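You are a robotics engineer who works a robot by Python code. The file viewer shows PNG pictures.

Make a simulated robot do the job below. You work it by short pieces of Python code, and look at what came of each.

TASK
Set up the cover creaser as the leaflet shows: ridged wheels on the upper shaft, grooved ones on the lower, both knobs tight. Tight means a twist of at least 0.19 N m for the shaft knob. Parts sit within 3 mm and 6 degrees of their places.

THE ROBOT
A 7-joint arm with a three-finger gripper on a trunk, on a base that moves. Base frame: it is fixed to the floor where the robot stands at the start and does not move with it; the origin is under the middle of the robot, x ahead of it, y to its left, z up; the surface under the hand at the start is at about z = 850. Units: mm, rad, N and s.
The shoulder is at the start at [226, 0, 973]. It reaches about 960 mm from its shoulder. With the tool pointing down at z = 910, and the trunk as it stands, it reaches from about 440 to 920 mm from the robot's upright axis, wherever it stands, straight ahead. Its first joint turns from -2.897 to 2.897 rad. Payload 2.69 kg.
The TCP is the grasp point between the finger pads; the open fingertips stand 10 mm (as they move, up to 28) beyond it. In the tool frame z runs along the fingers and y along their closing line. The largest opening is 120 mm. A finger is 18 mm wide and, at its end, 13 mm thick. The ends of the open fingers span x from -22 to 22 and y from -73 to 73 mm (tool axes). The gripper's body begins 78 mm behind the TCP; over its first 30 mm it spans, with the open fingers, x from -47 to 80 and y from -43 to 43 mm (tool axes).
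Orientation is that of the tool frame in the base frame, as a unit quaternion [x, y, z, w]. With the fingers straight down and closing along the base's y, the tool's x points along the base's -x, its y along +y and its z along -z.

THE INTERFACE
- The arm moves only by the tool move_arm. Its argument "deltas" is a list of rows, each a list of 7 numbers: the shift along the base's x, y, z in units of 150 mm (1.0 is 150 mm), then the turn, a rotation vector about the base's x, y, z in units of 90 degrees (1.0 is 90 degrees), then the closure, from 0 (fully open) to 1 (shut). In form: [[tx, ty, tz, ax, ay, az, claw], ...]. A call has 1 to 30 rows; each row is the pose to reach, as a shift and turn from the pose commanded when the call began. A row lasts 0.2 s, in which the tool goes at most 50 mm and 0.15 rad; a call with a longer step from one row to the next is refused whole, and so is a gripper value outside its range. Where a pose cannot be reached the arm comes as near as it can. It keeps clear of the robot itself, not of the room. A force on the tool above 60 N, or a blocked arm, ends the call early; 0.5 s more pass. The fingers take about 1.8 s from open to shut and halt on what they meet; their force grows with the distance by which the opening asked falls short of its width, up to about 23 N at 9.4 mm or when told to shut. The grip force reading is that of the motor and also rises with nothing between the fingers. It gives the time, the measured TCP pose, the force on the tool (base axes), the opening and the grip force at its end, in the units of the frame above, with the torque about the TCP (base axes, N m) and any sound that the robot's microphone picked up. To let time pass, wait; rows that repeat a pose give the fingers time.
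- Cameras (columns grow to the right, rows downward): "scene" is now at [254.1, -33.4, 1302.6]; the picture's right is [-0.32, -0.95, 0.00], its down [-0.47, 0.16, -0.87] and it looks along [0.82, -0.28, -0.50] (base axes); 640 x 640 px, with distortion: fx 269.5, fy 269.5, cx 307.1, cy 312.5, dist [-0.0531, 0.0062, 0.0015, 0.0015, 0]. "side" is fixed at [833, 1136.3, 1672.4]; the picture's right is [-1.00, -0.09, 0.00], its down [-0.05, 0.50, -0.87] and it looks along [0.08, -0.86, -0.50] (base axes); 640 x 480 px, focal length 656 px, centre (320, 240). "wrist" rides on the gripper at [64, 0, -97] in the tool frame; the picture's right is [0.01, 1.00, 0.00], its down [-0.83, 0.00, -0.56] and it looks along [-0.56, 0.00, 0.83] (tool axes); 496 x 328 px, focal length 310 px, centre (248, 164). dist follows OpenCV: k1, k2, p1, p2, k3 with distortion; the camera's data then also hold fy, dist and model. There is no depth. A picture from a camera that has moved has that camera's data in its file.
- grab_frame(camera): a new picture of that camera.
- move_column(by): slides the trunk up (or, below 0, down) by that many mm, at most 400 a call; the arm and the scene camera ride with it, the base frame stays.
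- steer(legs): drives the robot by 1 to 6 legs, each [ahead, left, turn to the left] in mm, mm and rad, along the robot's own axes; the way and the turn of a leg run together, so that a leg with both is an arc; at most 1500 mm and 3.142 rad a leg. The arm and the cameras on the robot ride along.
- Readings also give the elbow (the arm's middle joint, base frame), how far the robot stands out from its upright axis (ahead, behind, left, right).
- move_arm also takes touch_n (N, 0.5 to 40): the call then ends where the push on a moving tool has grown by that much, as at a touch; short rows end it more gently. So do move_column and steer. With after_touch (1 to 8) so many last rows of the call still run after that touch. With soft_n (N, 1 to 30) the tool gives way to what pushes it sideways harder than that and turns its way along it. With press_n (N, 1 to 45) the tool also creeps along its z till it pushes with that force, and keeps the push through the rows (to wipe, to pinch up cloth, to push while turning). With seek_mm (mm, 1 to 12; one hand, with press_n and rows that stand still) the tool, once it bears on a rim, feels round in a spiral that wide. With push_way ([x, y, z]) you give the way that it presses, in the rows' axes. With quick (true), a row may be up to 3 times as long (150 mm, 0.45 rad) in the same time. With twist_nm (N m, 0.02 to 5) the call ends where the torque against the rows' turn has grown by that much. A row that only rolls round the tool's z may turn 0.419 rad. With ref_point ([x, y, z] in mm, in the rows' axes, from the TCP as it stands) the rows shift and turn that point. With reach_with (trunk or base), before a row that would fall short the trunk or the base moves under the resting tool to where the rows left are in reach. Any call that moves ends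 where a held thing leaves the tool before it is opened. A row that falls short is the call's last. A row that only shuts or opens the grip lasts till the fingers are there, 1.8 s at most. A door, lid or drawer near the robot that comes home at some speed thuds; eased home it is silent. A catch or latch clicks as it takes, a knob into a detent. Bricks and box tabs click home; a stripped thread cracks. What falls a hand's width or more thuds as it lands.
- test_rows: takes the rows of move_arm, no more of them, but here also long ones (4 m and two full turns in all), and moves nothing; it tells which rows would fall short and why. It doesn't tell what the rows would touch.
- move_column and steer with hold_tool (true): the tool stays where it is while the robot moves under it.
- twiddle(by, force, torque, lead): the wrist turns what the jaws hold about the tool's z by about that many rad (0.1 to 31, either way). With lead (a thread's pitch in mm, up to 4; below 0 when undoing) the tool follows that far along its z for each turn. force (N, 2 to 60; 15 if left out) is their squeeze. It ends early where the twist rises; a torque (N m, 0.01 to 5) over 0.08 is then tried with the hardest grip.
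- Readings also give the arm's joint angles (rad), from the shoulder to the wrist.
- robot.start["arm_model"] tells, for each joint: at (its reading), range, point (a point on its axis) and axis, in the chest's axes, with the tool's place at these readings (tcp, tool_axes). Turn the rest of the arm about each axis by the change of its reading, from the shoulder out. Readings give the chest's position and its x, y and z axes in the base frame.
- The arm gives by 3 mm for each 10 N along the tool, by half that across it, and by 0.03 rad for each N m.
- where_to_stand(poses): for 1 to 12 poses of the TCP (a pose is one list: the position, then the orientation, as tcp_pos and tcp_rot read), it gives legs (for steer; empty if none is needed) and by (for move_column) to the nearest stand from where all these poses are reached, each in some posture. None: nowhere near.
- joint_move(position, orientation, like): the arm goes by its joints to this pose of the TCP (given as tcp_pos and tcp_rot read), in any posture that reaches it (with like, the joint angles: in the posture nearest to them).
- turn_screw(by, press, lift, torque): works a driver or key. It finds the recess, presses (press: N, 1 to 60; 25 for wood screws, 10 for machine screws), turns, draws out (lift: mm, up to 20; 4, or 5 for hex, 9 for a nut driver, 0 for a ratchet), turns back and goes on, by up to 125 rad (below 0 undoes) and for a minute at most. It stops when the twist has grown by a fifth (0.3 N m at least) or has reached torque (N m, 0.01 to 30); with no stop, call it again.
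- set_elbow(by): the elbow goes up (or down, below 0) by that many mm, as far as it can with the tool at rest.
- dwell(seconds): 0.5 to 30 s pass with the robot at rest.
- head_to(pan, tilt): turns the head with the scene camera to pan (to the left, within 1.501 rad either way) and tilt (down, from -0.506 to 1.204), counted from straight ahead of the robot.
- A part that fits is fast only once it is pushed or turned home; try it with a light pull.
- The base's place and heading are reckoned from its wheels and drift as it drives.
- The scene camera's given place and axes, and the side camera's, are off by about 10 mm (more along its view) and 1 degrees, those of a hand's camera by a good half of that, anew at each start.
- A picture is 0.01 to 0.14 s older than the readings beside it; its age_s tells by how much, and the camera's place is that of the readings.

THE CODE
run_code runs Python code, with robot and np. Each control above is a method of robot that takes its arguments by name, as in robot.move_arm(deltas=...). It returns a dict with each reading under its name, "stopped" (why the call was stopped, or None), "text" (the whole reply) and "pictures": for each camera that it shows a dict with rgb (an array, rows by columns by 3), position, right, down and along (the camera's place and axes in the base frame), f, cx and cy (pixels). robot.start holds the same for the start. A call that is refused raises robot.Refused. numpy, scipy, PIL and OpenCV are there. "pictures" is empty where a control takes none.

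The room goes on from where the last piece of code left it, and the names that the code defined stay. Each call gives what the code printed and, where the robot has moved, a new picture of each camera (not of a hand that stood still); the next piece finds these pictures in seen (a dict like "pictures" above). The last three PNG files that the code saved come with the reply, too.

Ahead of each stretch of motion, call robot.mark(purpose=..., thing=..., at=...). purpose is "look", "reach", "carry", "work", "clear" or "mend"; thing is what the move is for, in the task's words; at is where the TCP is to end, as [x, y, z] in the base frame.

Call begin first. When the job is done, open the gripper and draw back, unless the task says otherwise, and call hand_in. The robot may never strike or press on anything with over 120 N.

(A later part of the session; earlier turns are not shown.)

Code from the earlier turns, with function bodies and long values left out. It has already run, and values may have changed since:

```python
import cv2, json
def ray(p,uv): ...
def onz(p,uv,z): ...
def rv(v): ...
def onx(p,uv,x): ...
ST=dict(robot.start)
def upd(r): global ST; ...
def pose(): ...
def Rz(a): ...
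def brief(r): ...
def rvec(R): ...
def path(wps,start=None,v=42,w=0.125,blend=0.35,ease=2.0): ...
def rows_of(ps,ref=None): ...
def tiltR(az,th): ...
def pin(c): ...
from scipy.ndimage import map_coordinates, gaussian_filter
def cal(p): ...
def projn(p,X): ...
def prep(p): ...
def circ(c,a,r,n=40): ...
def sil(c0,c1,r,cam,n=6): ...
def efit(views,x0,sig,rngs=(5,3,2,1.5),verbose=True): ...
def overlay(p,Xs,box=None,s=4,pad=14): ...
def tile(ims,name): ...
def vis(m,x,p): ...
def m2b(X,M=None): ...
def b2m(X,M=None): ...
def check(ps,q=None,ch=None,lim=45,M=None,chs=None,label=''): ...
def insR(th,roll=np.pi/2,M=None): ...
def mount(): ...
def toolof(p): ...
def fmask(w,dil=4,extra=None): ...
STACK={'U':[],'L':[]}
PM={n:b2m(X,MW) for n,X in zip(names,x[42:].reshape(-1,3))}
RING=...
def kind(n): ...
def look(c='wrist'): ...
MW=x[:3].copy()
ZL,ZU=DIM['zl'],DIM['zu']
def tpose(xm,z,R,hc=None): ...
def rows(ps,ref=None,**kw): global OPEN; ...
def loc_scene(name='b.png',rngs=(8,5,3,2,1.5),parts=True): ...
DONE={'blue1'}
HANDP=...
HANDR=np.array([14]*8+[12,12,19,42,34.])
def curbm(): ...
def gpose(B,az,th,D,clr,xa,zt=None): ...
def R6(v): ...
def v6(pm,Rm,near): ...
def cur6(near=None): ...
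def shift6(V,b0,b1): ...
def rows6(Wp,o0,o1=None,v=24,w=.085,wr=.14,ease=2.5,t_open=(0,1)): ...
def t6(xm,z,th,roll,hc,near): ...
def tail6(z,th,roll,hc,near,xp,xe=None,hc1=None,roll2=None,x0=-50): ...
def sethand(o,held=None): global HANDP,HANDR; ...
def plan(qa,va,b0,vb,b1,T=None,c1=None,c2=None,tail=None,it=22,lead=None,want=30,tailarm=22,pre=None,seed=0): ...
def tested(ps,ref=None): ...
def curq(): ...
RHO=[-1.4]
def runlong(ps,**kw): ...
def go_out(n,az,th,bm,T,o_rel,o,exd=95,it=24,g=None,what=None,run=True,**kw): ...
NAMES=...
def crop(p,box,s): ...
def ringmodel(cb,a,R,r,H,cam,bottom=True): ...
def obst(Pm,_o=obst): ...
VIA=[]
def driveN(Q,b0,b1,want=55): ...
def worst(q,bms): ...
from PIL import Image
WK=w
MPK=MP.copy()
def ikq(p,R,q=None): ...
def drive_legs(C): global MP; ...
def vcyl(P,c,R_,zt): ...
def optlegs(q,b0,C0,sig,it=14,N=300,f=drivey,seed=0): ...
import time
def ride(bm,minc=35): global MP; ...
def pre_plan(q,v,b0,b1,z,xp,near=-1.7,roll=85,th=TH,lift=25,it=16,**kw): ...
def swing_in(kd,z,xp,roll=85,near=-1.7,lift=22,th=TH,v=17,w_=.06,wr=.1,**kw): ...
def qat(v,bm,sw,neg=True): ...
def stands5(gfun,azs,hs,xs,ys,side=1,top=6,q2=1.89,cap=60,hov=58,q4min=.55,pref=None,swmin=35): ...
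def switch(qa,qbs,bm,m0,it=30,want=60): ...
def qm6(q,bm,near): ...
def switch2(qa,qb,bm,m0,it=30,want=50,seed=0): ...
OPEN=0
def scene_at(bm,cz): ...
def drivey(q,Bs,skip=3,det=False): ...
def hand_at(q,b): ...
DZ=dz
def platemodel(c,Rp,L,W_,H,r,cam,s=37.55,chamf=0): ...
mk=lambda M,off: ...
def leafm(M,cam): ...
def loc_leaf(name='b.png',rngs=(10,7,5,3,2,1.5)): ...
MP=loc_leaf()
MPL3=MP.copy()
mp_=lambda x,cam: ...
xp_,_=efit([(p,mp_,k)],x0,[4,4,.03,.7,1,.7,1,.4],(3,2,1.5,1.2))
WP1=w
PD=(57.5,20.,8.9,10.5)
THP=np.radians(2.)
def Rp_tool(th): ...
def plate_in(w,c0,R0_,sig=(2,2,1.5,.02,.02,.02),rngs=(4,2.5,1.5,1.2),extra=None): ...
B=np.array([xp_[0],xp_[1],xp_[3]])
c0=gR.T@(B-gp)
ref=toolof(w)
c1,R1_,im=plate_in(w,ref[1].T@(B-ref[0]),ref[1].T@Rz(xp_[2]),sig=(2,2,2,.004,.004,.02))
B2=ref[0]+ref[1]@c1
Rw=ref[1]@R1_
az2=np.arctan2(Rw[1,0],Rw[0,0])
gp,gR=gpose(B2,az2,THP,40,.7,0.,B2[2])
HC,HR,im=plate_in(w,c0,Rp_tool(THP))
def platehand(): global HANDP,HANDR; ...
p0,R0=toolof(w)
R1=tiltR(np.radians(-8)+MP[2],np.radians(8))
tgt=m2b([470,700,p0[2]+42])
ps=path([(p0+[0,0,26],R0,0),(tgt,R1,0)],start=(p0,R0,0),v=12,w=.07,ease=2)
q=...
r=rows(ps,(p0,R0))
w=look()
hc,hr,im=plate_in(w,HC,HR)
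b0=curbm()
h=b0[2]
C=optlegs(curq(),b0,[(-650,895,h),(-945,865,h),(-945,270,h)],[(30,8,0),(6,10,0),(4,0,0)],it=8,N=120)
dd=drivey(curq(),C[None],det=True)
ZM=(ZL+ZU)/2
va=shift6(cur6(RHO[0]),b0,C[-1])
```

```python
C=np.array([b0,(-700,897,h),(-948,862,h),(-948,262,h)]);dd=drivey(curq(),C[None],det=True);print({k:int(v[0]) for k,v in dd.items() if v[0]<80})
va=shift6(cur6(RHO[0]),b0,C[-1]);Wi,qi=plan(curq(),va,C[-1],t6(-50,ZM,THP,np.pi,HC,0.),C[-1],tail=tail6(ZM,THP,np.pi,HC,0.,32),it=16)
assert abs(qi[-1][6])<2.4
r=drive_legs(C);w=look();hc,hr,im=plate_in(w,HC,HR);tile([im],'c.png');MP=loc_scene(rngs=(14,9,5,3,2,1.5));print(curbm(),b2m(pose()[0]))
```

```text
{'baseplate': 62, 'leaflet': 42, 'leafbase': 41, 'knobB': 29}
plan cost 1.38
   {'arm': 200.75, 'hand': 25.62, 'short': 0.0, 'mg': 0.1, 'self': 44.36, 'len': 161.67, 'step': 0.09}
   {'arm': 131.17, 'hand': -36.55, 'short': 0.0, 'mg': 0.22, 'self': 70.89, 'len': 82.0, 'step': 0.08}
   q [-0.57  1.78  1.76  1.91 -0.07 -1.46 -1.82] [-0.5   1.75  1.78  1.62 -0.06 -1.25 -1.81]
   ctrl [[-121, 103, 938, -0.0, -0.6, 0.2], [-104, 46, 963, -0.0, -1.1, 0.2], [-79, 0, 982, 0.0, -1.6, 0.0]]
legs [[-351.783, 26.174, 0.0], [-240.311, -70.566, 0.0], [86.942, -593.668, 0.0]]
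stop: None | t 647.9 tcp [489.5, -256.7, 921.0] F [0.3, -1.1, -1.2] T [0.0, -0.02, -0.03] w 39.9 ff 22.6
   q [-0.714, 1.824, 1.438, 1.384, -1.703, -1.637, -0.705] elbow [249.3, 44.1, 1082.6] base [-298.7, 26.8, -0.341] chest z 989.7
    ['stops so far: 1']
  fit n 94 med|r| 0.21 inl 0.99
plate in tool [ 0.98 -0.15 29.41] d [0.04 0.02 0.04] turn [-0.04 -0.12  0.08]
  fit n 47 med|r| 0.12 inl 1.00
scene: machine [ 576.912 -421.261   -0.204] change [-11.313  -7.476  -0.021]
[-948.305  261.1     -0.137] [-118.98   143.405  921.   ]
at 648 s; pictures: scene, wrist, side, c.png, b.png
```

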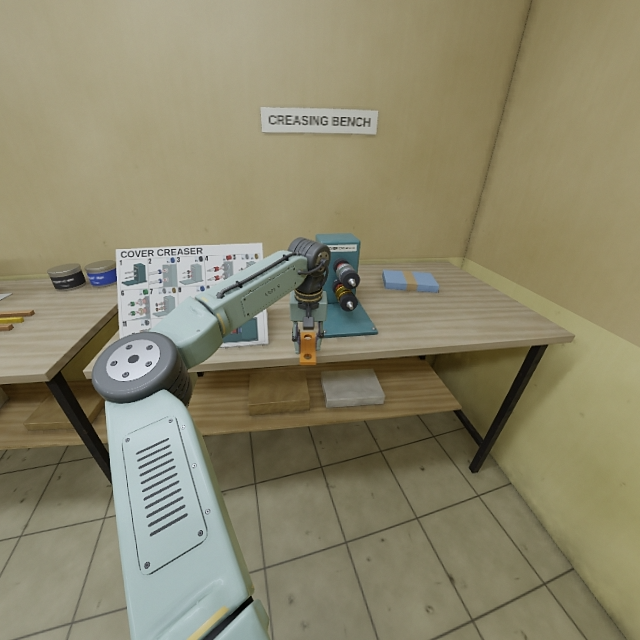

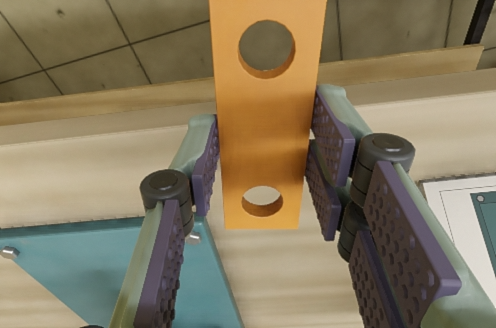

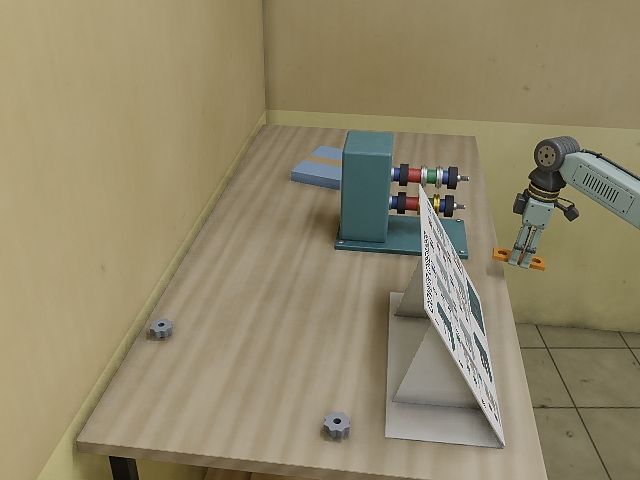

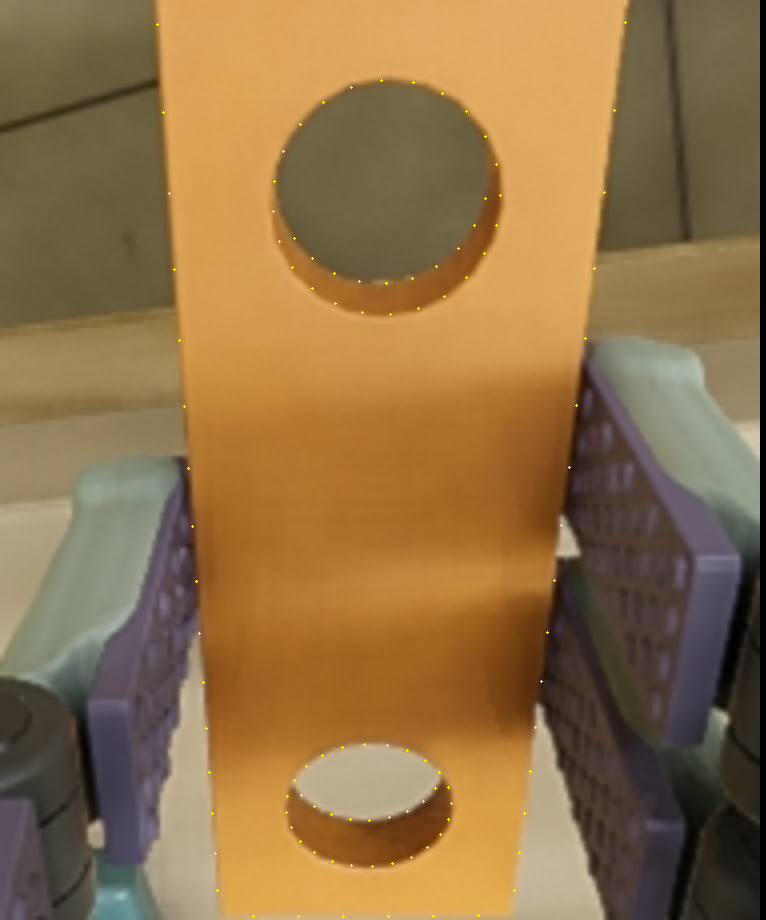

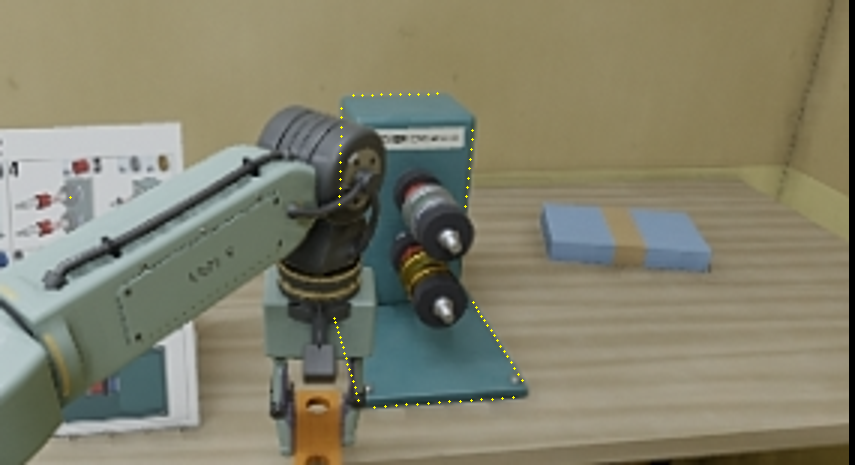

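```python
va=cur6(RHO[0]);vb=t6(-14,ZM,THP,np.pi,HC,0.);print(va,vb)
vm=vb.copy();vm[:3]+=[-42,84,-6];vm[4]+=.10
Wa=np.array([va,[-112,122,955,-.01,-.8,.1],vm]);psa=rows6(Wa,0,0,v=20,w=.075,wr=.1);qa_=check(psa,lim=60);tested(psa)
Wb=np.array([vm,vb+[-32,10,0,0,0,0],vb+[-14,0,0,0,0,0],vb]);psb=rows6(Wb,0,0,v=18,w=.06)
mp_,mR_=mount();tp,tR,_=psa[-1];cam=tp+tR@mp_;cR=tR@mR_
k=fmask(40,4,np.array([HC+HR@[a,b,c] for a in(-58,58) for b in(-20,20) for c in(0,9)]))
for z in(ZL,ZU):
    for xx in(0,20,28):
        uv=pin(((m2b([xx,0,z])-cam)@cR)[None])[0];print(z,xx,uv.round(),k[int(np.clip(uv[1],0,327)),int(np.clip(uv[0],0,495))])
for p,R,o in (psa+psb)[::3]: print([b2m(p+R@(HC+HR@[a,0,0])).round().tolist() for a in(-57,57)])
```

```text
[-118.98   143.405  921.      -0.017   -0.139    0.128] [-43.376   0.169 981.769   0.     -1.606   0.   ]
 n 21 err 0.1 q [-0.82  1.76  1.68  2.07 -0.14 -1.36 -1.75] margin [1.97 0.29 0.88 0.49 1.17 0.38 1.25] maxstep 0.11 elbow [ 245.   81. 1055.] {}
944.2920573398752 0 [113.  44.] False
944.2920573398752 20 [125.  39.] False
944.2920573398752 28 [129.  37.] False
1019.4101643657165 0 [137. 158.] False
1019.4101643657165 20 [145. 145.] False
1019.4101643657165 28 [148. 141.] False
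[[-171.0, 149.0, 886.0], [-59.0, 135.0, 899.0]]
[[-161.0, 142.0, 886.0], [-54.0, 130.0, 920.0]]
[[-147.0, 133.0, 887.0], [-49.0, 122.0, 945.0]]
[[-129.0, 123.0, 890.0], [-46.0, 114.0, 968.0]]
[[-110.0, 112.0, 896.0], [-46.0, 106.0, 990.0]]
[[-89.0, 100.0, 903.0], [-47.0, 96.0, 1009.0]]
[[-67.0, 87.0, 913.0], [-50.0, 87.0, 1026.0]]
[[-61.0, 81.0, 917.0], [-50.0, 81.0, 1030.0]]
[[-51.0, 40.0, 921.0], [-47.0, 40.0, 1035.0]]
[[-26.0, 1.0, 925.0], [-26.0, 1.0, 1039.0]]
at 648 s; pictures: scene, wrist, side
```

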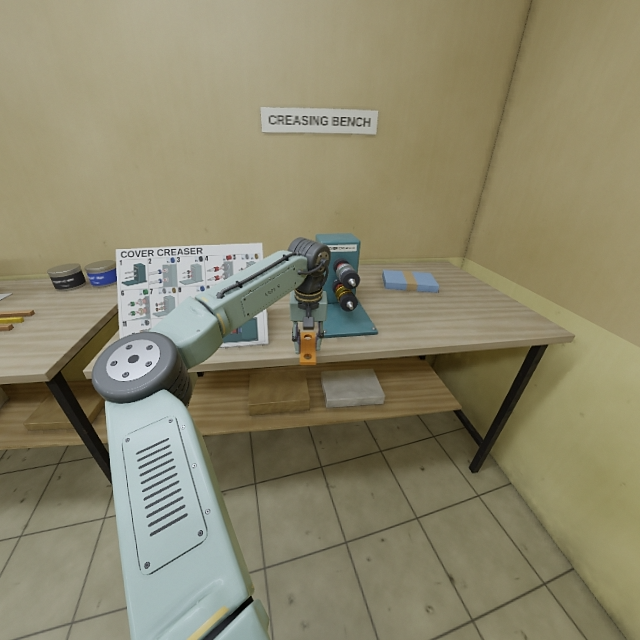

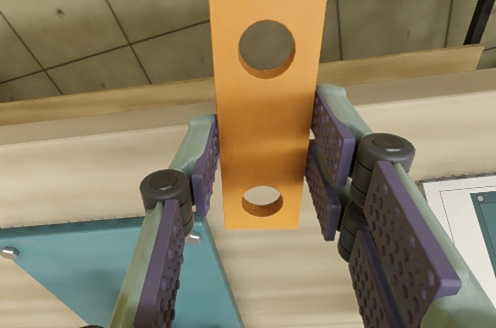

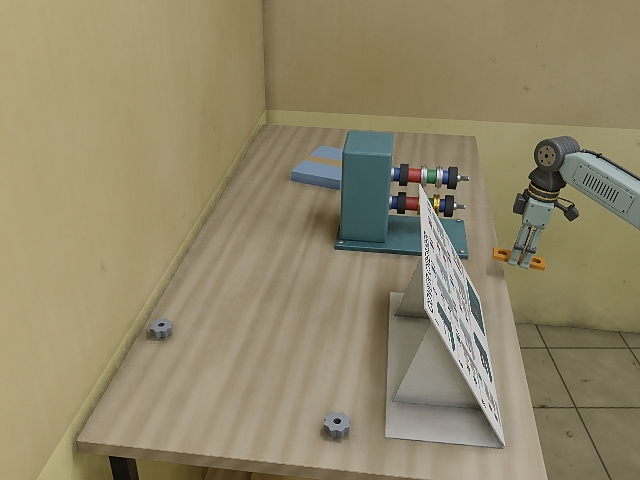

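```python
r=rows(psa);assert not r['stopped'];RHO[0]=vm[5]
def endm(x,cam,rs=5.85,rollers=True):
    M=x[:3];a=Rz(M[2])@[-1,0,0];Xs=[];Ts=[];Vs=[]
    for z in(ZL,ZU):
        P=lambda xm:m2b([xm,0,z+x[3]],M)
        X,T=sil(P(2.5),P(17),rs,cam,6);Xs.append(X);Ts.append(T);Vs.append(np.ones(len(X),bool))
        X,T,N=circ(P(0),a,4.85,20);Xs.append(X);Ts.append(T);Vs.append(np.ones(len(X),bool))
        if rollers:
            X,T,v=ringmodel(P(47.4)-[0,0,.25],a,27,10,17.9,cam);rad=np.linalg.norm(np.cross(X-P(0),a),axis=1);Xs.append(X);Ts.append(T);Vs.append(v&(rad>20)&((X-P(38))@a>0))
    return np.concatenate(Xs),np.concatenate(Ts),np.concatenate(Vs)
def locate2(w,extra,sp=3,rngs=(7,5,3,2,1.5),box=(60,0,300,220),**kw):
    p=prep(cal(w));k=fmask(w['width'],4,extra);m=lambda x,c:endm(x,c,**kw)
    x,_=efit([(p,m,k)],np.r_[MP,DZ],[sp,sp,.001,sp*.5],rngs);np.set_printoptions(precision=3);print('machine',x,'change',x[:3]-MP);tile([overlay(p,[vis(m,x,p)],box=box,s=5)],'a.png');return x[:3],x[3]
w=look();hc,hr,im=plate_in(w,HC,HR);PP=np.array([hc+hr@[a,b,c] for a in(-58,58) for b in(-20,20) for c in(0,9)]);M,dz=locate2(w,PP);WP2=w
```

```text
stop: None | t 652.7 tcp [509.7, -321.3, 976.9] F [0.2, 1.2, -0.6] T [0.03, 0.01, -0.03] w 39.9 ff 22.4
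   q [-0.819, 1.744, 1.676, 2.072, -0.133, -1.367, -1.735] elbow [247.2, 80.4, 1050.9] base [-298.6, 26.6, -0.341] chest z 991.9
    ["joints allow a turn about the tool's z of: [5.061, -5.411]", 'stops so far: 1']
  fit n 94 med|r| 0.36 inl 0.78
plate in tool [ 0.82 -0.17 29.35] d [-0.13 -0.01 -0.01] turn [-0.6  -0.17 -0.02]
  fit n 105 med|r| 0.39 inl 0.68
machine [ 575.959 -424.742   -0.204    1.407] change [-0.953 -3.48   0.   ]
at 653 s; pictures: scene, wrist, side, a.png
```

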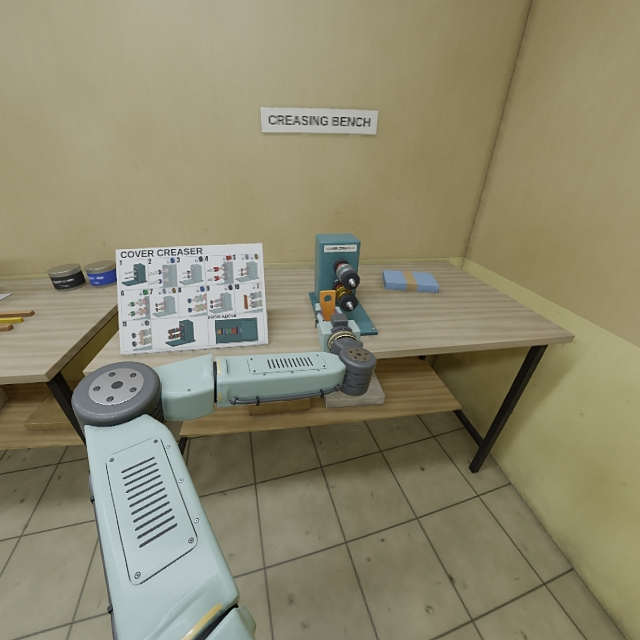

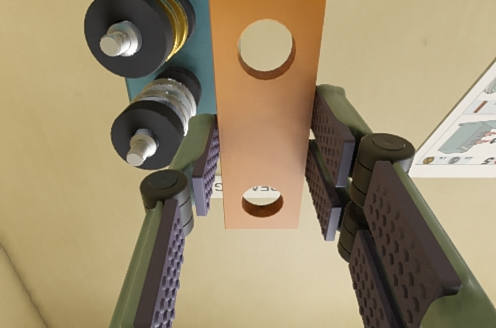

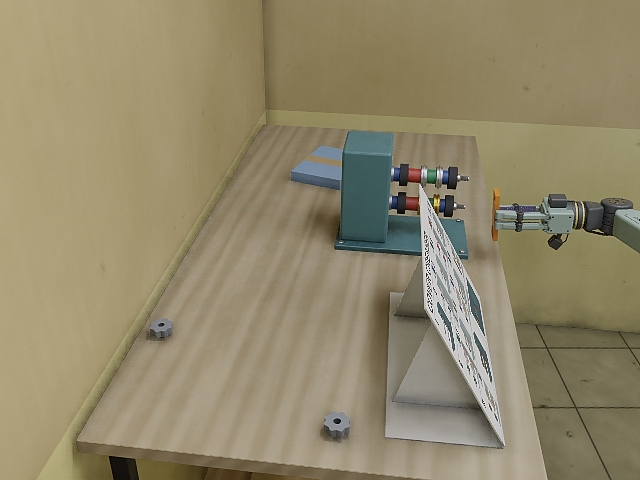

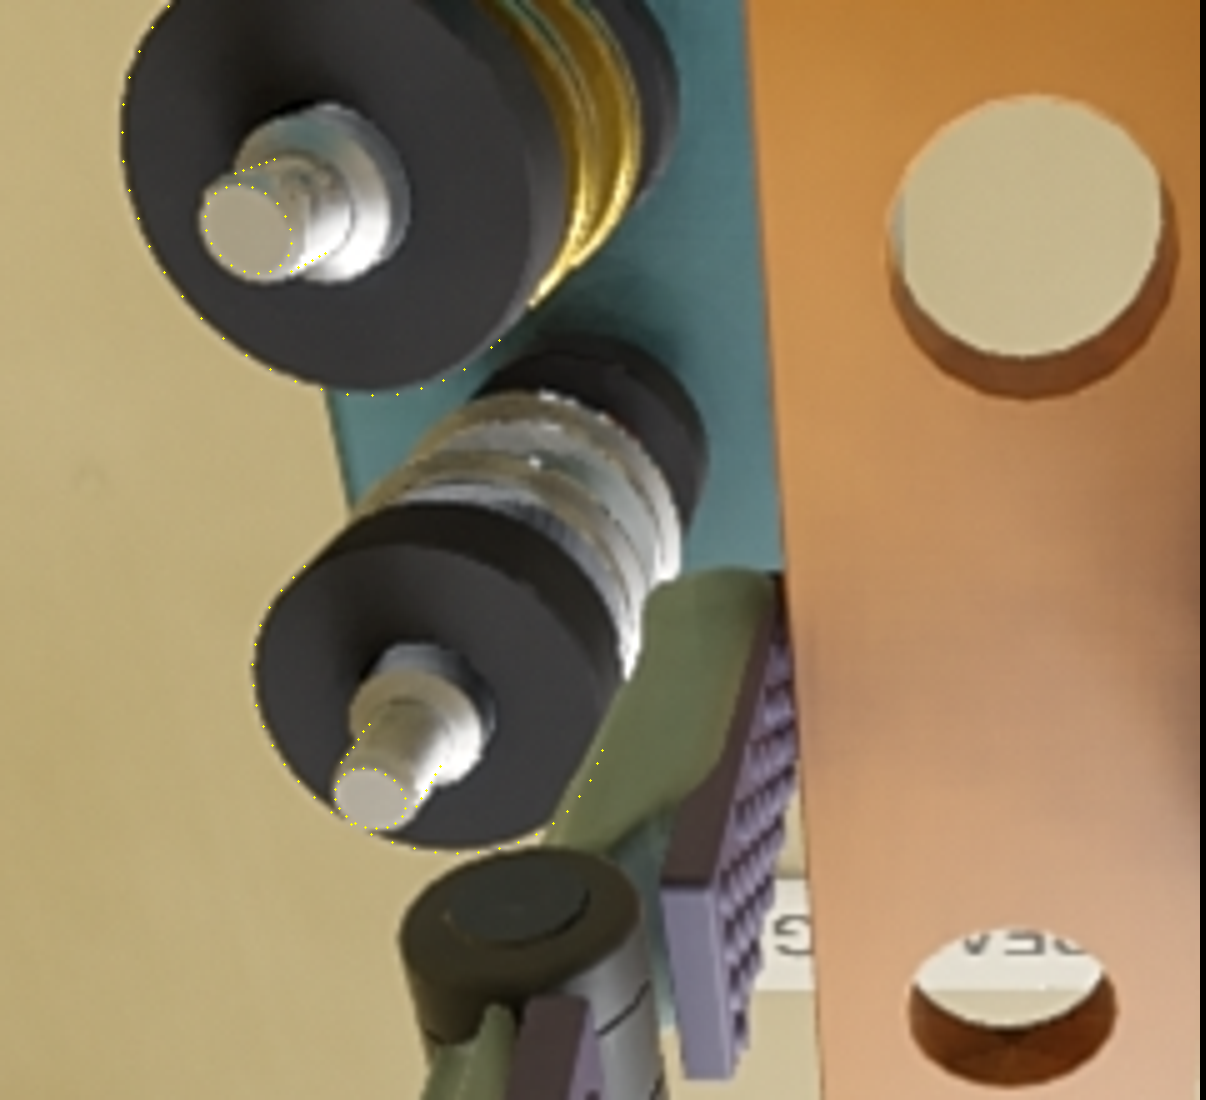

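```python
MP,DZ=M,dz;HC=(HC+hc)/2
Rth=insR(THP,np.pi);ref=toolof(w);va=v6(b2m(ref[0]),Rz(-MP[2])@ref[1],RHO[0]);vb=t6(-12,ZM+DZ,THP,np.pi,HC,0.)
Wb=np.array([va,vb+[-32,10,0,0,0,0],vb+[-14,0,0,0,0,0],vb]);psb=rows6(Wb,0,0,v=16,w=.06);tested(psb,ref);r=rows(psb,ref);assert not r['stopped'];RHO[0]=vb[5]
w=look();hc,hr,im=plate_in(w,HC,HR);p=prep(cal(w));tp,tR=toolof(w);print('plate centre',b2m(tp+tR@hc)-[0,0,ZM+DZ],'axes',(Rz(-MP[2])@tR@hr).round(3))
X=vis(lambda x,c:endm(x,c,rollers=False),np.r_[MP,DZ],p);s=prep(cal(look('side')))
tile([overlay(p,[X],box=(190,0,340,235),s=4),crop(s,(420,155,520,235),8)],'a.png')
```

```text
stop: None | t 655.0 tcp [535.3, -414.0, 982.9] F [0.1, -0.2, -1.1] T [-0.03, -0.02, -0.03] w 39.9 ff 23.0
   q [-0.543, 1.721, 1.728, 1.798, -0.038, -1.381, -1.768] elbow [273.0, -11.4, 1038.0] base [-298.6, 26.6, -0.341] chest z 988.6
    ["joints allow a turn about the tool's z of: [5.236, -5.76]", 'stops so far: 1']
  fit n 93 med|r| 0.30 inl 0.80
plate in tool [ 0.85 -0.15 29.29] d [-0.03  0.02 -0.07] turn [-0.13 -0.    0.08]
plate centre [-11.74  -0.18   0.02] axes [[-0.   -0.01 -1.  ]
 [ 0.    1.   -0.01]
 [ 1.   -0.   -0.  ]]
at 655 s; pictures: scene, wrist, side, a.png
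```

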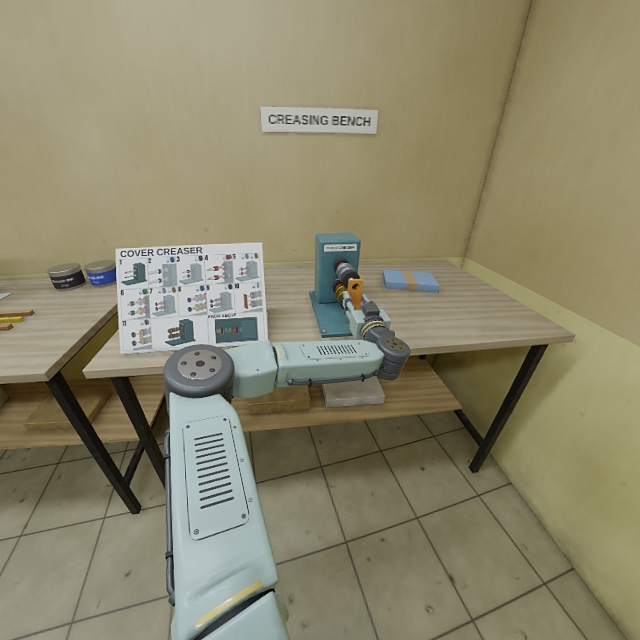

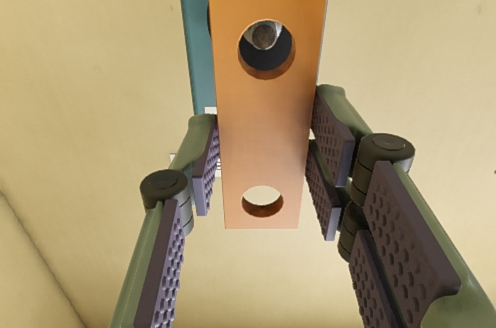

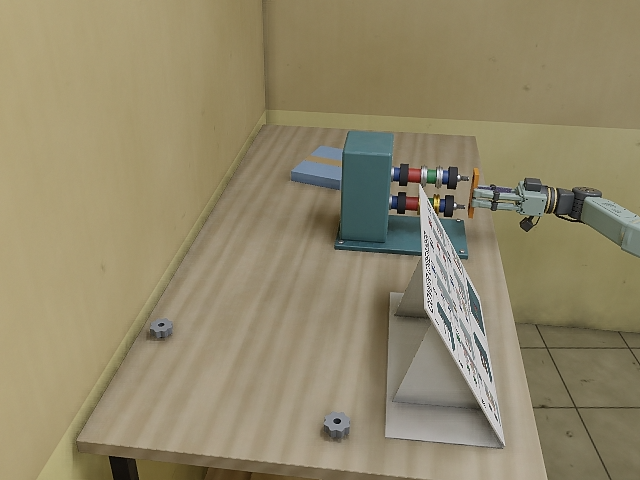

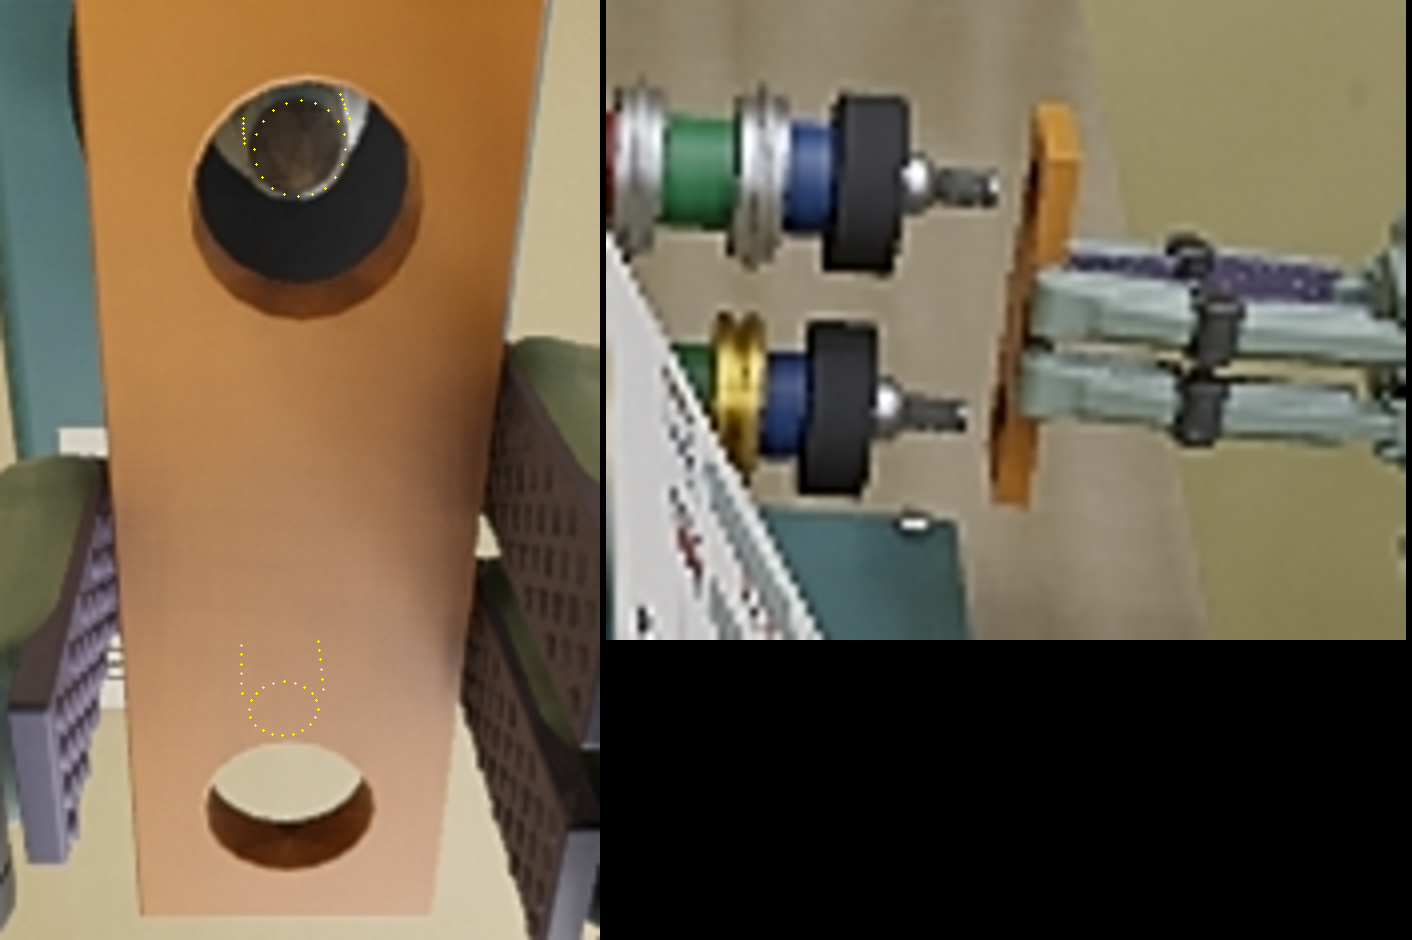

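```python
ref=toolof(w);HC=hc;Rth=Rz(MP[2])@(np.array([[0,0,1.],[0,1,0],[-1,0,0]]).T)@hr.T;print(np.degrees(rvec(Rth@ref[1].T)))
robot.mark(purpose='work',thing='slide the plate home on both shafts',at=[float(v) for v in tpose(27.4,ZM,Rth)])
xs=[-7,-2,3,8,13,17,19.5,21.5,23.5,25.2,26.8,28.4,30,31.6,33.2,34.8]
r=upd(robot.move_arm(deltas=rows_of([(tpose(x,ZM,Rth)+Rz(MP[2])@[0,-.2,0],Rth,0) for x in xs],ref),touch_n=10));brief(r)
w=look();hc,hr,im=plate_in(w,HC,HR);tp,tR=toolof(w);print('plate centre',b2m(tp+tR@hc)-[0,0,ZM+DZ],'axes',(Rz(-MP[2])@tR@hr).round(3))
s=look('side');Image.fromarray(crop(s,(380,145,500,235),8)).save('b.png')
```

```text
[ 0.19 -0.03 -0.3 ]
stop: stopped in row 16: the force on the tool changed by as much as was asked; the commanded pose now lies on the row's line, as far along as the tool got | t 658.7 tcp [573.9, -423.1, 982.1] F [-0.8, 0.8, -1.4] T [0.0, 0.03, -0.02] w 39.9 ff 22.6
   q [-0.51, 1.702, 1.728, 1.66, -0.035, -1.274, -1.754] elbow [273.3, -24.9, 1033.1] base [-298.6, 26.6, -0.341] chest z 989.0
    ["joints allow a turn about the tool's z of: [5.236, -5.934]", 'stops so far: 1', "stopped in row 16: the force on the tool changed by as much as was asked; the commanded pose now lies on the row's line, as far along as the tool got"]
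  fit n 84 med|r| 0.29 inl 0.80
plate in tool [ 0.46 -0.17 29.31] d [-0.4  -0.02  0.03] turn [-0.01  0.72 -0.05]
plate centre [27.87  0.13 -0.39] axes [[ 0.02 -0.   -1.  ]
 [ 0.    1.   -0.  ]
 [ 1.   -0.    0.02]]
at 659 s; pictures: scene, wrist, side, b.png
```

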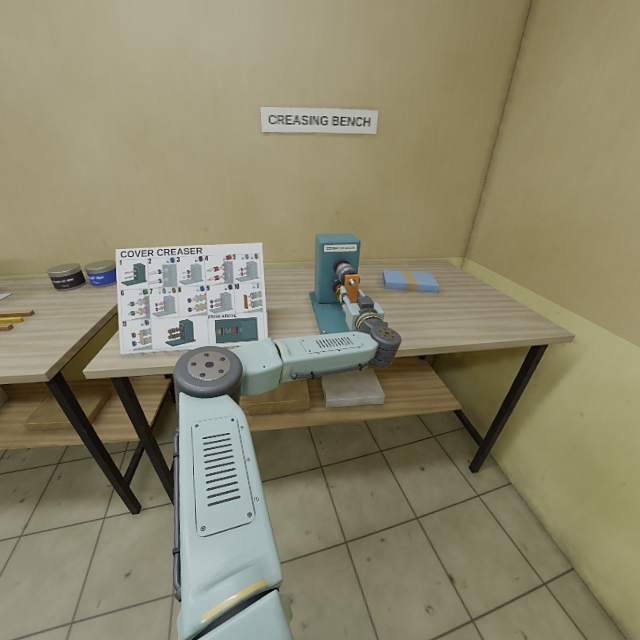

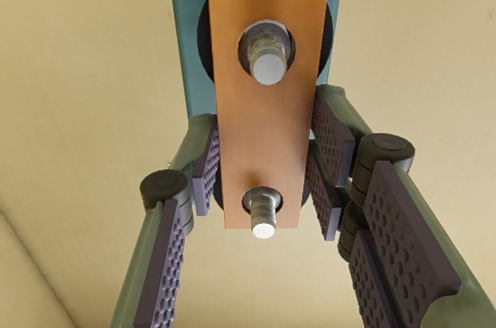

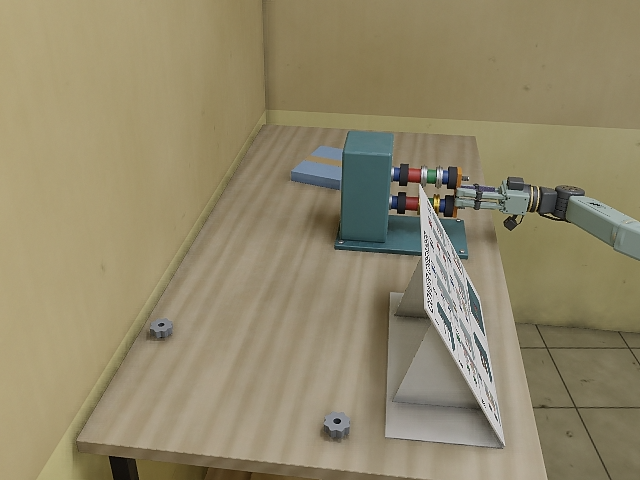

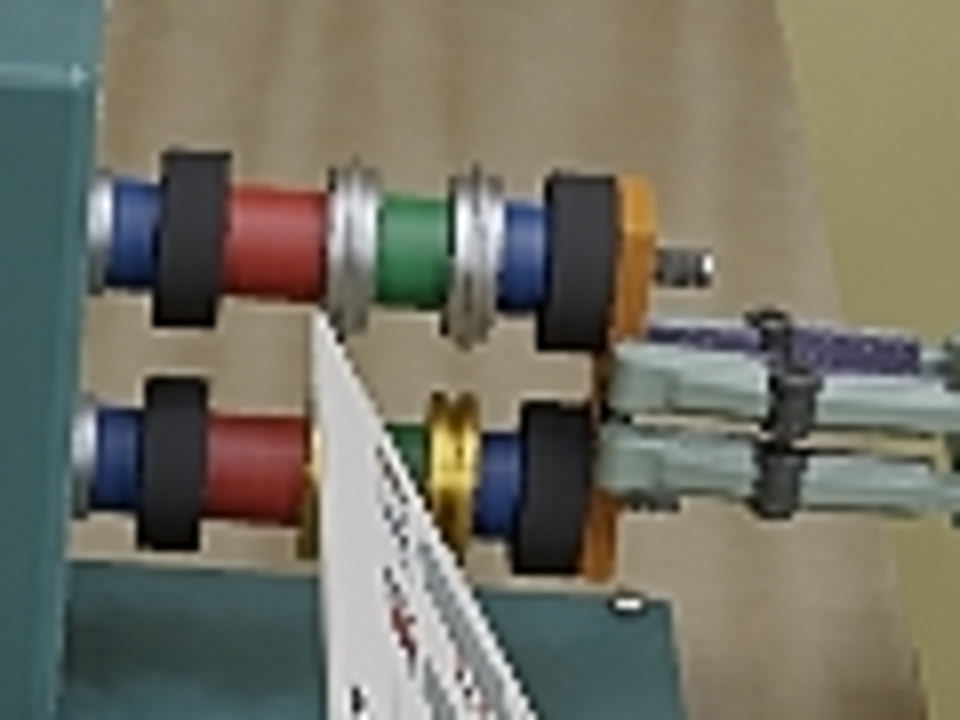

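```python
def knobmodel(c,Rk,R,Rv,H,Hh,r,cam,nl=8,bottom=True):
    """c: centre of the hub's end face; Rk columns: lobe direction, side, axis toward the head"""
    u,v,n=Rk.T;t=(np.arange(nl*6)+.5)*2*np.pi/(nl*6);f=lambda t:Rv+(R-Rv)*np.abs(np.cos(t*nl/2))
    pt=lambda t:f(t)[:,None]*(np.outer(np.cos(t),u)+np.outer(np.sin(t),v));P=pt(t);T=pt(t+1e-3)-P;T/=np.linalg.norm(T,axis=1)[:,None];N=np.cross(T,n);top=c+n*H;low=c+n*(H-Hh)
    Xs=[top+P];Ts=[T];Vs=[np.ones(len(t),bool)]
    d=cam-low;d=d-n*(d@n);D=np.linalg.norm(d);rad=P/np.linalg.norm(P,axis=1)[:,None]
    Xs.append(low+P);Ts.append(T);Vs.append(((cam-low-P)*N).sum(1)>.25*np.linalg.norm(cam-low)*np.ones(len(t))*(D/np.linalg.norm(cam-low)));Vs[-1]&=(rad@d>.72*D)&(D>R+25)&bottom
    X,T2,_=circ(top,n,r,20);Xs.append(X);Ts.append(T2);Vs.append(np.ones(20,bool))
    return np.concatenate(Xs),np.concatenate(Ts),np.concatenate(Vs)
def edgemap(p,k):
    im=p['_im'];G=np.sqrt(sum(cv2.Sobel(im[...,c],cv2.CV_64F,1,0)**2+cv2.Sobel(im[...,c],cv2.CV_64F,0,1)**2 for c in range(3)));return gaussian_filter(np.minimum(G,120)*(~k),1.)
def coarse(p,k,m,x0,win=10,st=1.,phs=np.radians(np.arange(0,45,4.5))):
    G=edgemap(p,k);best=None
    for ph in phs:
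        x=np.array(x0,float);x[2]=ph;X=vis(m,x,p)
        for dx in np.arange(-win,win+.1,st):
            for dy in np.arange(-win,win+.1,st):
                sc=map_coordinates(G,projn(p,X+[dx,dy,0])[:,::-1].T,order=1).mean()
                if best is None or sc>best[0]: best=(sc,dx,dy,ph)
    x=np.array(x0,float);x[:2]+=best[1:3];x[2]=best[3];return x
mk_=lambda x,cam:knobmodel(np.array([x[0],x[1],x[3]]),Rz(x[2]),x[4],x[5],x[6],x[7],x[8],cam)
ims=[]
for wv,uv,zt in((WP1,(278,272),849.0),(WK,(467,99.5),849.3)):
    p=prep(cal(wv));k=fmask(wv['width'] if wv is WP1 else 0,2);P0=onz(p,uv,zt+24);x0=coarse(p,k,mk_,[P0[0],P0[1],0,zt,22,19,24,15,6],win=3)
    x,_=efit([(p,mk_,k)],x0,[3,3,.1,.1,2,2,3,3,1],(3,2,1.5,1.2));print(x.round(2),b2m([x[0],x[1],0],MPL3 if wv is WP1 else MPK),np.degrees(x[2]-(MPL3 if wv is WP1 else MPK)[2])%45);ims.append(overlay(p,[vis(mk_,x,p)],s=9,pad=10))
s=prep(cal(look('side')))
for nm,uv in(('knobB',(337,421)),('knobA',(161,324.5))):
    P0=onz(s,uv,874);k=np.zeros((480,640),bool);x0=coarse(s,k,mk_,[P0[0],P0[1],0,850,22,19,24,15,6],win=3)
    x,_=efit([(s,mk_,None)],x0,[3,3,.1,.1,2,2,.5,3,1],(2,1.5,1.2));print(nm,x.round(2),b2m([x[0],x[1],0],MW),np.degrees(x[2]-MW[2])%45);ims.append(overlay(s,[vis(mk_,x,s)],s=10,pad=6))
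tile(ims[:2],'a.png');tile(ims[2:],'b.png')
```

```text
fit n 79 med|r| 0.20 inl 0.97
[1268.41  -71.3     0.45  849.     22.59   18.19   23.95   15.48    5.92] [606.23 460.9    0.  ] 36.316123747178864
  fit n 70 med|r| 0.21 inl 0.97
[1263.31   28.33    0.56  849.3    22.51   18.45   24.12   15.61    6.08] [609.9  458.68   0.  ] 38.023096987242916
  fit n 78 med|r| 0.10 inl 0.97
knobB [860.17 353.4    0.37 850.    21.94  17.91  24.01  15.9    5.94] [232.86 672.95   0.  ] 23.597566728052414
  fit n 80 med|r| 0.13 inl 0.95
knobA [1218.13  133.76    0.6   850.     21.83   18.13   24.01   14.42    5.67] [599.71 468.51   0.  ] 36.96421639653096
at 659 s; pictures: a.png, b.png
```

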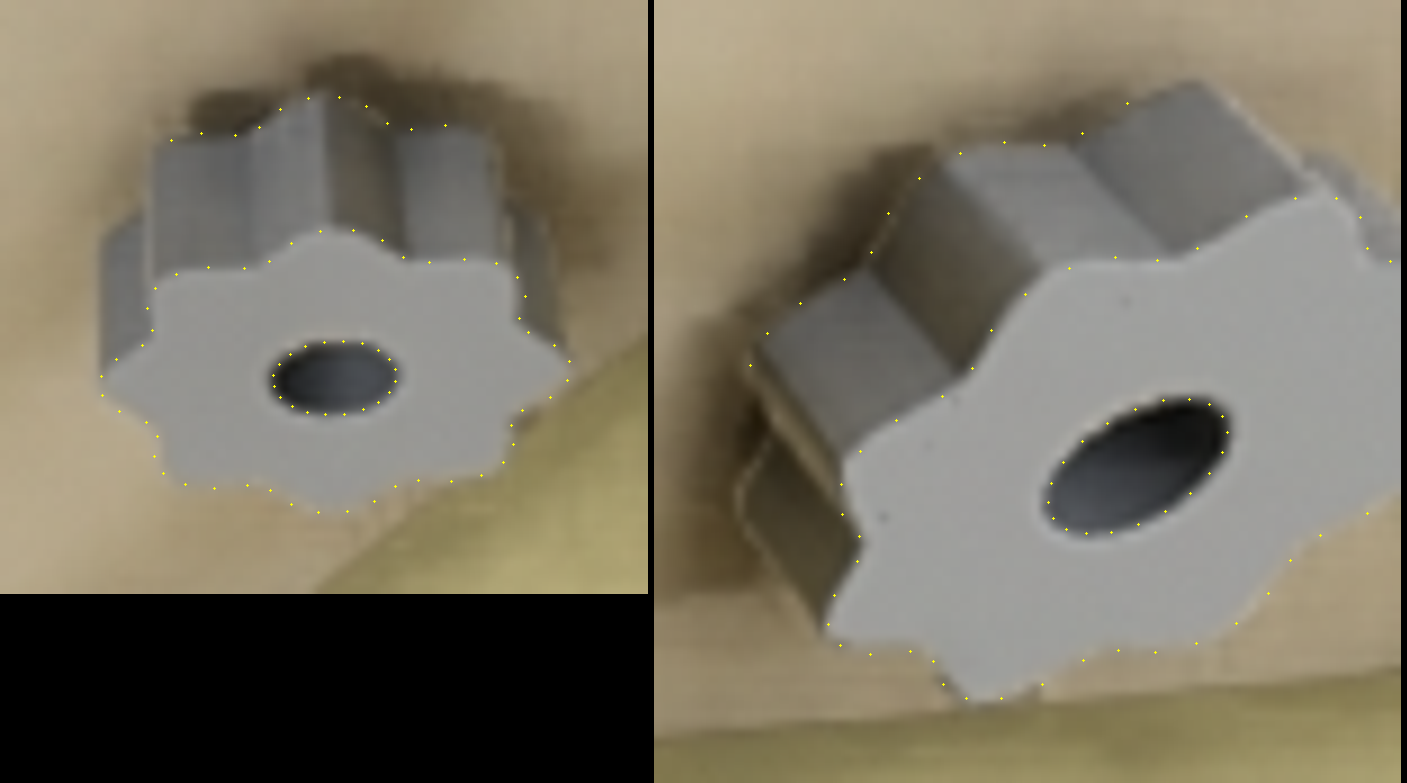

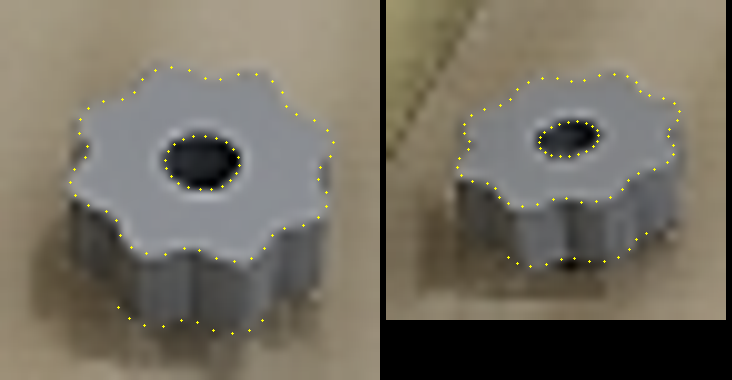

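```python
c=prep(cal(look('scene')));bn=curbm();czn=ST['chest position'][2]
def rayof(d,uv): P=onz(d,uv,0) if False else None;a=onx(d,uv,0) if False else None;return ray(d,uv)
def tri2(L):
    A=np.zeros((3,3));b=np.zeros(3)
    for d,uv in L:
        u=np.array(ray(d,uv)).ravel()[-3:];u=u/np.linalg.norm(u);Pm=np.eye(3)-np.outer(u,u);A+=Pm;b+=Pm@d['position']
    return b2m(np.linalg.solve(A,b))
d1=scene_at((-463,727.6,-.134),983.7);d2=scene_at((-304.6,-258.8,.145),988.8);d3=scene_at((-387.8,212.6,-.003),1011.4)
print(tri2([(d1,(425,115.5)),(d2,(162,108)),(d3,(297,119))]),tri2([(d1,(573,127)),(d2,(378,99)),(d3,(502,123))]))
print(obst(np.array([[600.,460,1000]]))['wall'])
RING['knob']=(22.,6.2,24.);PM['knobA']=np.array([605.,462.,872.]);PM['knobB']=np.array([235.,671.,872.])
def gk(n,az,th=0.,clr=3.5,xa=0.):
    gp,gR=gpose(m2b(PM[n]),np.radians(az)+MP[2],th,44,clr,xa);g=v6(b2m(gp),Rz(-MP[2])@gR,-np.radians(az));pre=g.copy();pre[:3]-=58*R6(g)[0][:,2];return g,pre
sethand(60)
print('knobB');o=stands5(lambda az:gk('knobB',az),(-112,-90,-67),(-.14,),range(-620,-379,30),range(640,960,30),1,5,cap=70,hov=45,pref=lambda c:-.02*c[2]-.02*c[3])
for t in(22,26,30):
    print('knobA',t);o=stands5(lambda az:gk('knobA',az,np.radians(t),1.5,5),(-38,-30,-22),(-.14,-.3),(-365,),range(740,880,15),1,2,cap=70,q4min=.45,hov=45)
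```

```text
[ 673.63  241.69 1445.79] [ 667.95 -263.98 1446.11]
[45.]
knobB
az,h,bx,by,sw (-67, -0.14, -440, 760, 85) arm 56 (11) hand 29 [-0.99  1.85  1.33  1.85 -1.91 -1.72  0.11]
az,h,bx,by,sw (-67, -0.14, -410, 730, 85) arm 56 (11) hand 29 [-1.11  1.85  1.29  1.96 -1.94 -1.71  0.12]
az,h,bx,by,sw (-67, -0.14, -500, 850, 85) arm 56 (11) hand 30 [-0.67  1.85  1.41  1.55 -1.85 -1.73  0.11]
az,h,bx,by,sw (-67, -0.14, -470, 820, 85) arm 56 (21) hand 30 [-0.8   1.85  1.37  1.7  -1.88 -1.73  0.07]
az,h,bx,by,sw (-67, -0.14, -470, 790, 85) arm 55 (11) hand 30 [-0.87  1.85  1.36  1.72 -1.88 -1.72  0.12]
knobA 22
az,h,bx,by,sw (-22, -0.14, -365, 755, 75) arm -7 (5) hand 39 [-0.16  1.87  1.74  0.69 -1.79 -1.33 -0.28]
az,h,bx,by,sw (-30, -0.14, -365, 740, 75) arm -10 (5) hand 33 [-0.22  1.87  1.74  0.71 -1.85 -1.31 -0.11]
knobA 26
az,h,bx,by,sw (-30, -0.14, -365, 800, 75) arm 28 (9) hand 40 [-0.15  1.86  1.74  0.73 -1.8  -1.23 -0.2 ]
az,h,bx,by,sw (-30, -0.14, -365, 785, 75) arm 27 (5) hand 40 [-0.2   1.87  1.73  0.78 -1.8  -1.23 -0.21]
knobA 30
az,h,bx,by,sw (-38, -0.14, -365, 800, 75) arm 49 (9) hand 41 [-0.26  1.87  1.72  0.87 -1.85 -1.13 -0.09]
az,h,bx,by,sw (-38, -0.14, -365, 815, 75) arm 47 (9) hand 41 [-0.21  1.86  1.73  0.83 -1.84 -1.13 -0.09]
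at 659 s; pictures: none, as the robot has not moved
```

```python
STACK['U'].append((9,21));STACK['L'].append((9,21))
bm=(-450,770,-.14);VIA[:]=[(-900,720,-.14)];gB=gk('knobB',-66.4);gB[1][2]-=10
Wo,g=go_out('knobB',-66.4,0.,bm,(-150,120,985,-.15,-.6,.8),52,60,exd=48,g=gB,run=False,it=30)
```

```text
plan cost 2.88
   {'arm': 144.74, 'hand': 19.71, 'short': 0.0, 'mg': 0.11, 'self': 26.38, 'len': 358.83, 'step': 0.34}
   {'drive': 55.0}
   {'arm': 63.11, 'hand': 19.07, 'short': 0.0, 'mg': 0.12, 'self': 28.93, 'len': 131.82, 'step': 0.02}
   {'arm': 55.3, 'hand': 2.6, 'short': 0.0, 'mg': 0.14, 'self': 37.44, 'len': 48.0, 'step': 0.04}
   q [-1.18  1.81  1.24  1.69 -1.85 -1.64  0.37] [-0.95  1.88  1.35  1.8  -1.92 -1.7   0.11] [-0.96  1.82  1.43  1.86 -1.85 -1.64  0.09]
   ctrl [[-50, 1, 981, -0.0, -1.6, 0.0], [-125, 105, 980, 0.0, -0.8, -0.0], [-209, 282, 967, -0.1, -0.2, 1.1]]
   ctrl [[261, 730, 949, -0.1, -0.1, 1.2], [235, 671, 929, 0.0, 0.0, 1.2]]
at 659 s; pictures: none, as the robot has not moved
```

```python
def run_out(Wo,o_rel,o,bm,n,g,what,leaf=True):
    global MP
    ps=[(*pose(),o_rel)]+rows6(Wo[0],o_rel,o,v=32,w=.11,wr=.135,ease=2,t_open=(.5,1))
    robot.mark(purpose='clear',thing=what,at=[float(v) for v in ps[-1][0]]);r=runlong(ps);assert not r['stopped'];RHO[0]=Wo[0][-1][5]
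    Image.fromarray(crop(look('side'),(380,145,500,235),8)).save('a.png')
    robot.mark(purpose='reach',thing=NAMES[kind(n)],at=[float(v) for v in m2b(g[:3])])
    d=driveN(curq()[None],curbm(),np.array(bm,float))[1][0];print('drive clearance %.0f'%d);assert d>=35
    drive_legs(np.array([curbm()]+list(VIA)+[bm],float));MP=loc_leaf();print('stand',curbm())
q=check(rows6(Wo[0],52,60,v=32,w=.11,wr=.135,ease=2),lim=30)
run_out(Wo,52,60,bm,'knobB',g,'plate');VIA[:]=[]
print(b2m(pose()[0]),worst(curq(),[curbm()]))
```

```text
n 18 err 0.0 q [-1.19  1.79  1.22  1.72 -1.84 -1.66  0.35] margin [1.67 0.28 0.84 0.59 1.02 0.35 1.25] maxstep 0.18 elbow [ 171.  190. 1081.] {}
stop: None | t 663.2 tcp [428.2, -105.6, 967.4] F [-0.4, 0.5, -0.3] T [-0.04, -0.03, 0.0] w 60.3 ff 0.0
   q [-1.187, 1.772, 1.204, 1.712, -1.826, -1.677, 0.358] elbow [175.6, 187.2, 1074.2] base [-298.6, 26.6, -0.341] chest z 989.4
    ["joints allow a turn about the tool's z of: [2.618, -2.793]", 'stops so far: 1']
drive clearance 57
legs [[-15.505, 457.266, -0.003], [438.62, 112.305, 0.0]]
stop: None | t 669.8 tcp [1003.7, 284.5, 968.3] F [0.2, -0.1, -0.4] T [0.01, -0.01, 0.0] w 60.3 ff 0.1
   q [-1.185, 1.772, 1.206, 1.71, -1.824, -1.677, 0.354] elbow [749.1, 579.4, 1076.7] base [280.5, 415.4, -0.345] chest z 989.7
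    ['stops so far: 1']
  fit n 70 med|r| 0.18 inl 0.84
leaflet: machine [ 564.73 -435.4    -0.21] change [-11.23 -10.66  -0.  ]
stand [-453.16  774.13   -0.14]
[281.5 794.8 968.3] {}
at 670 s; pictures: scene, wrist, side, a.png, b.png
```

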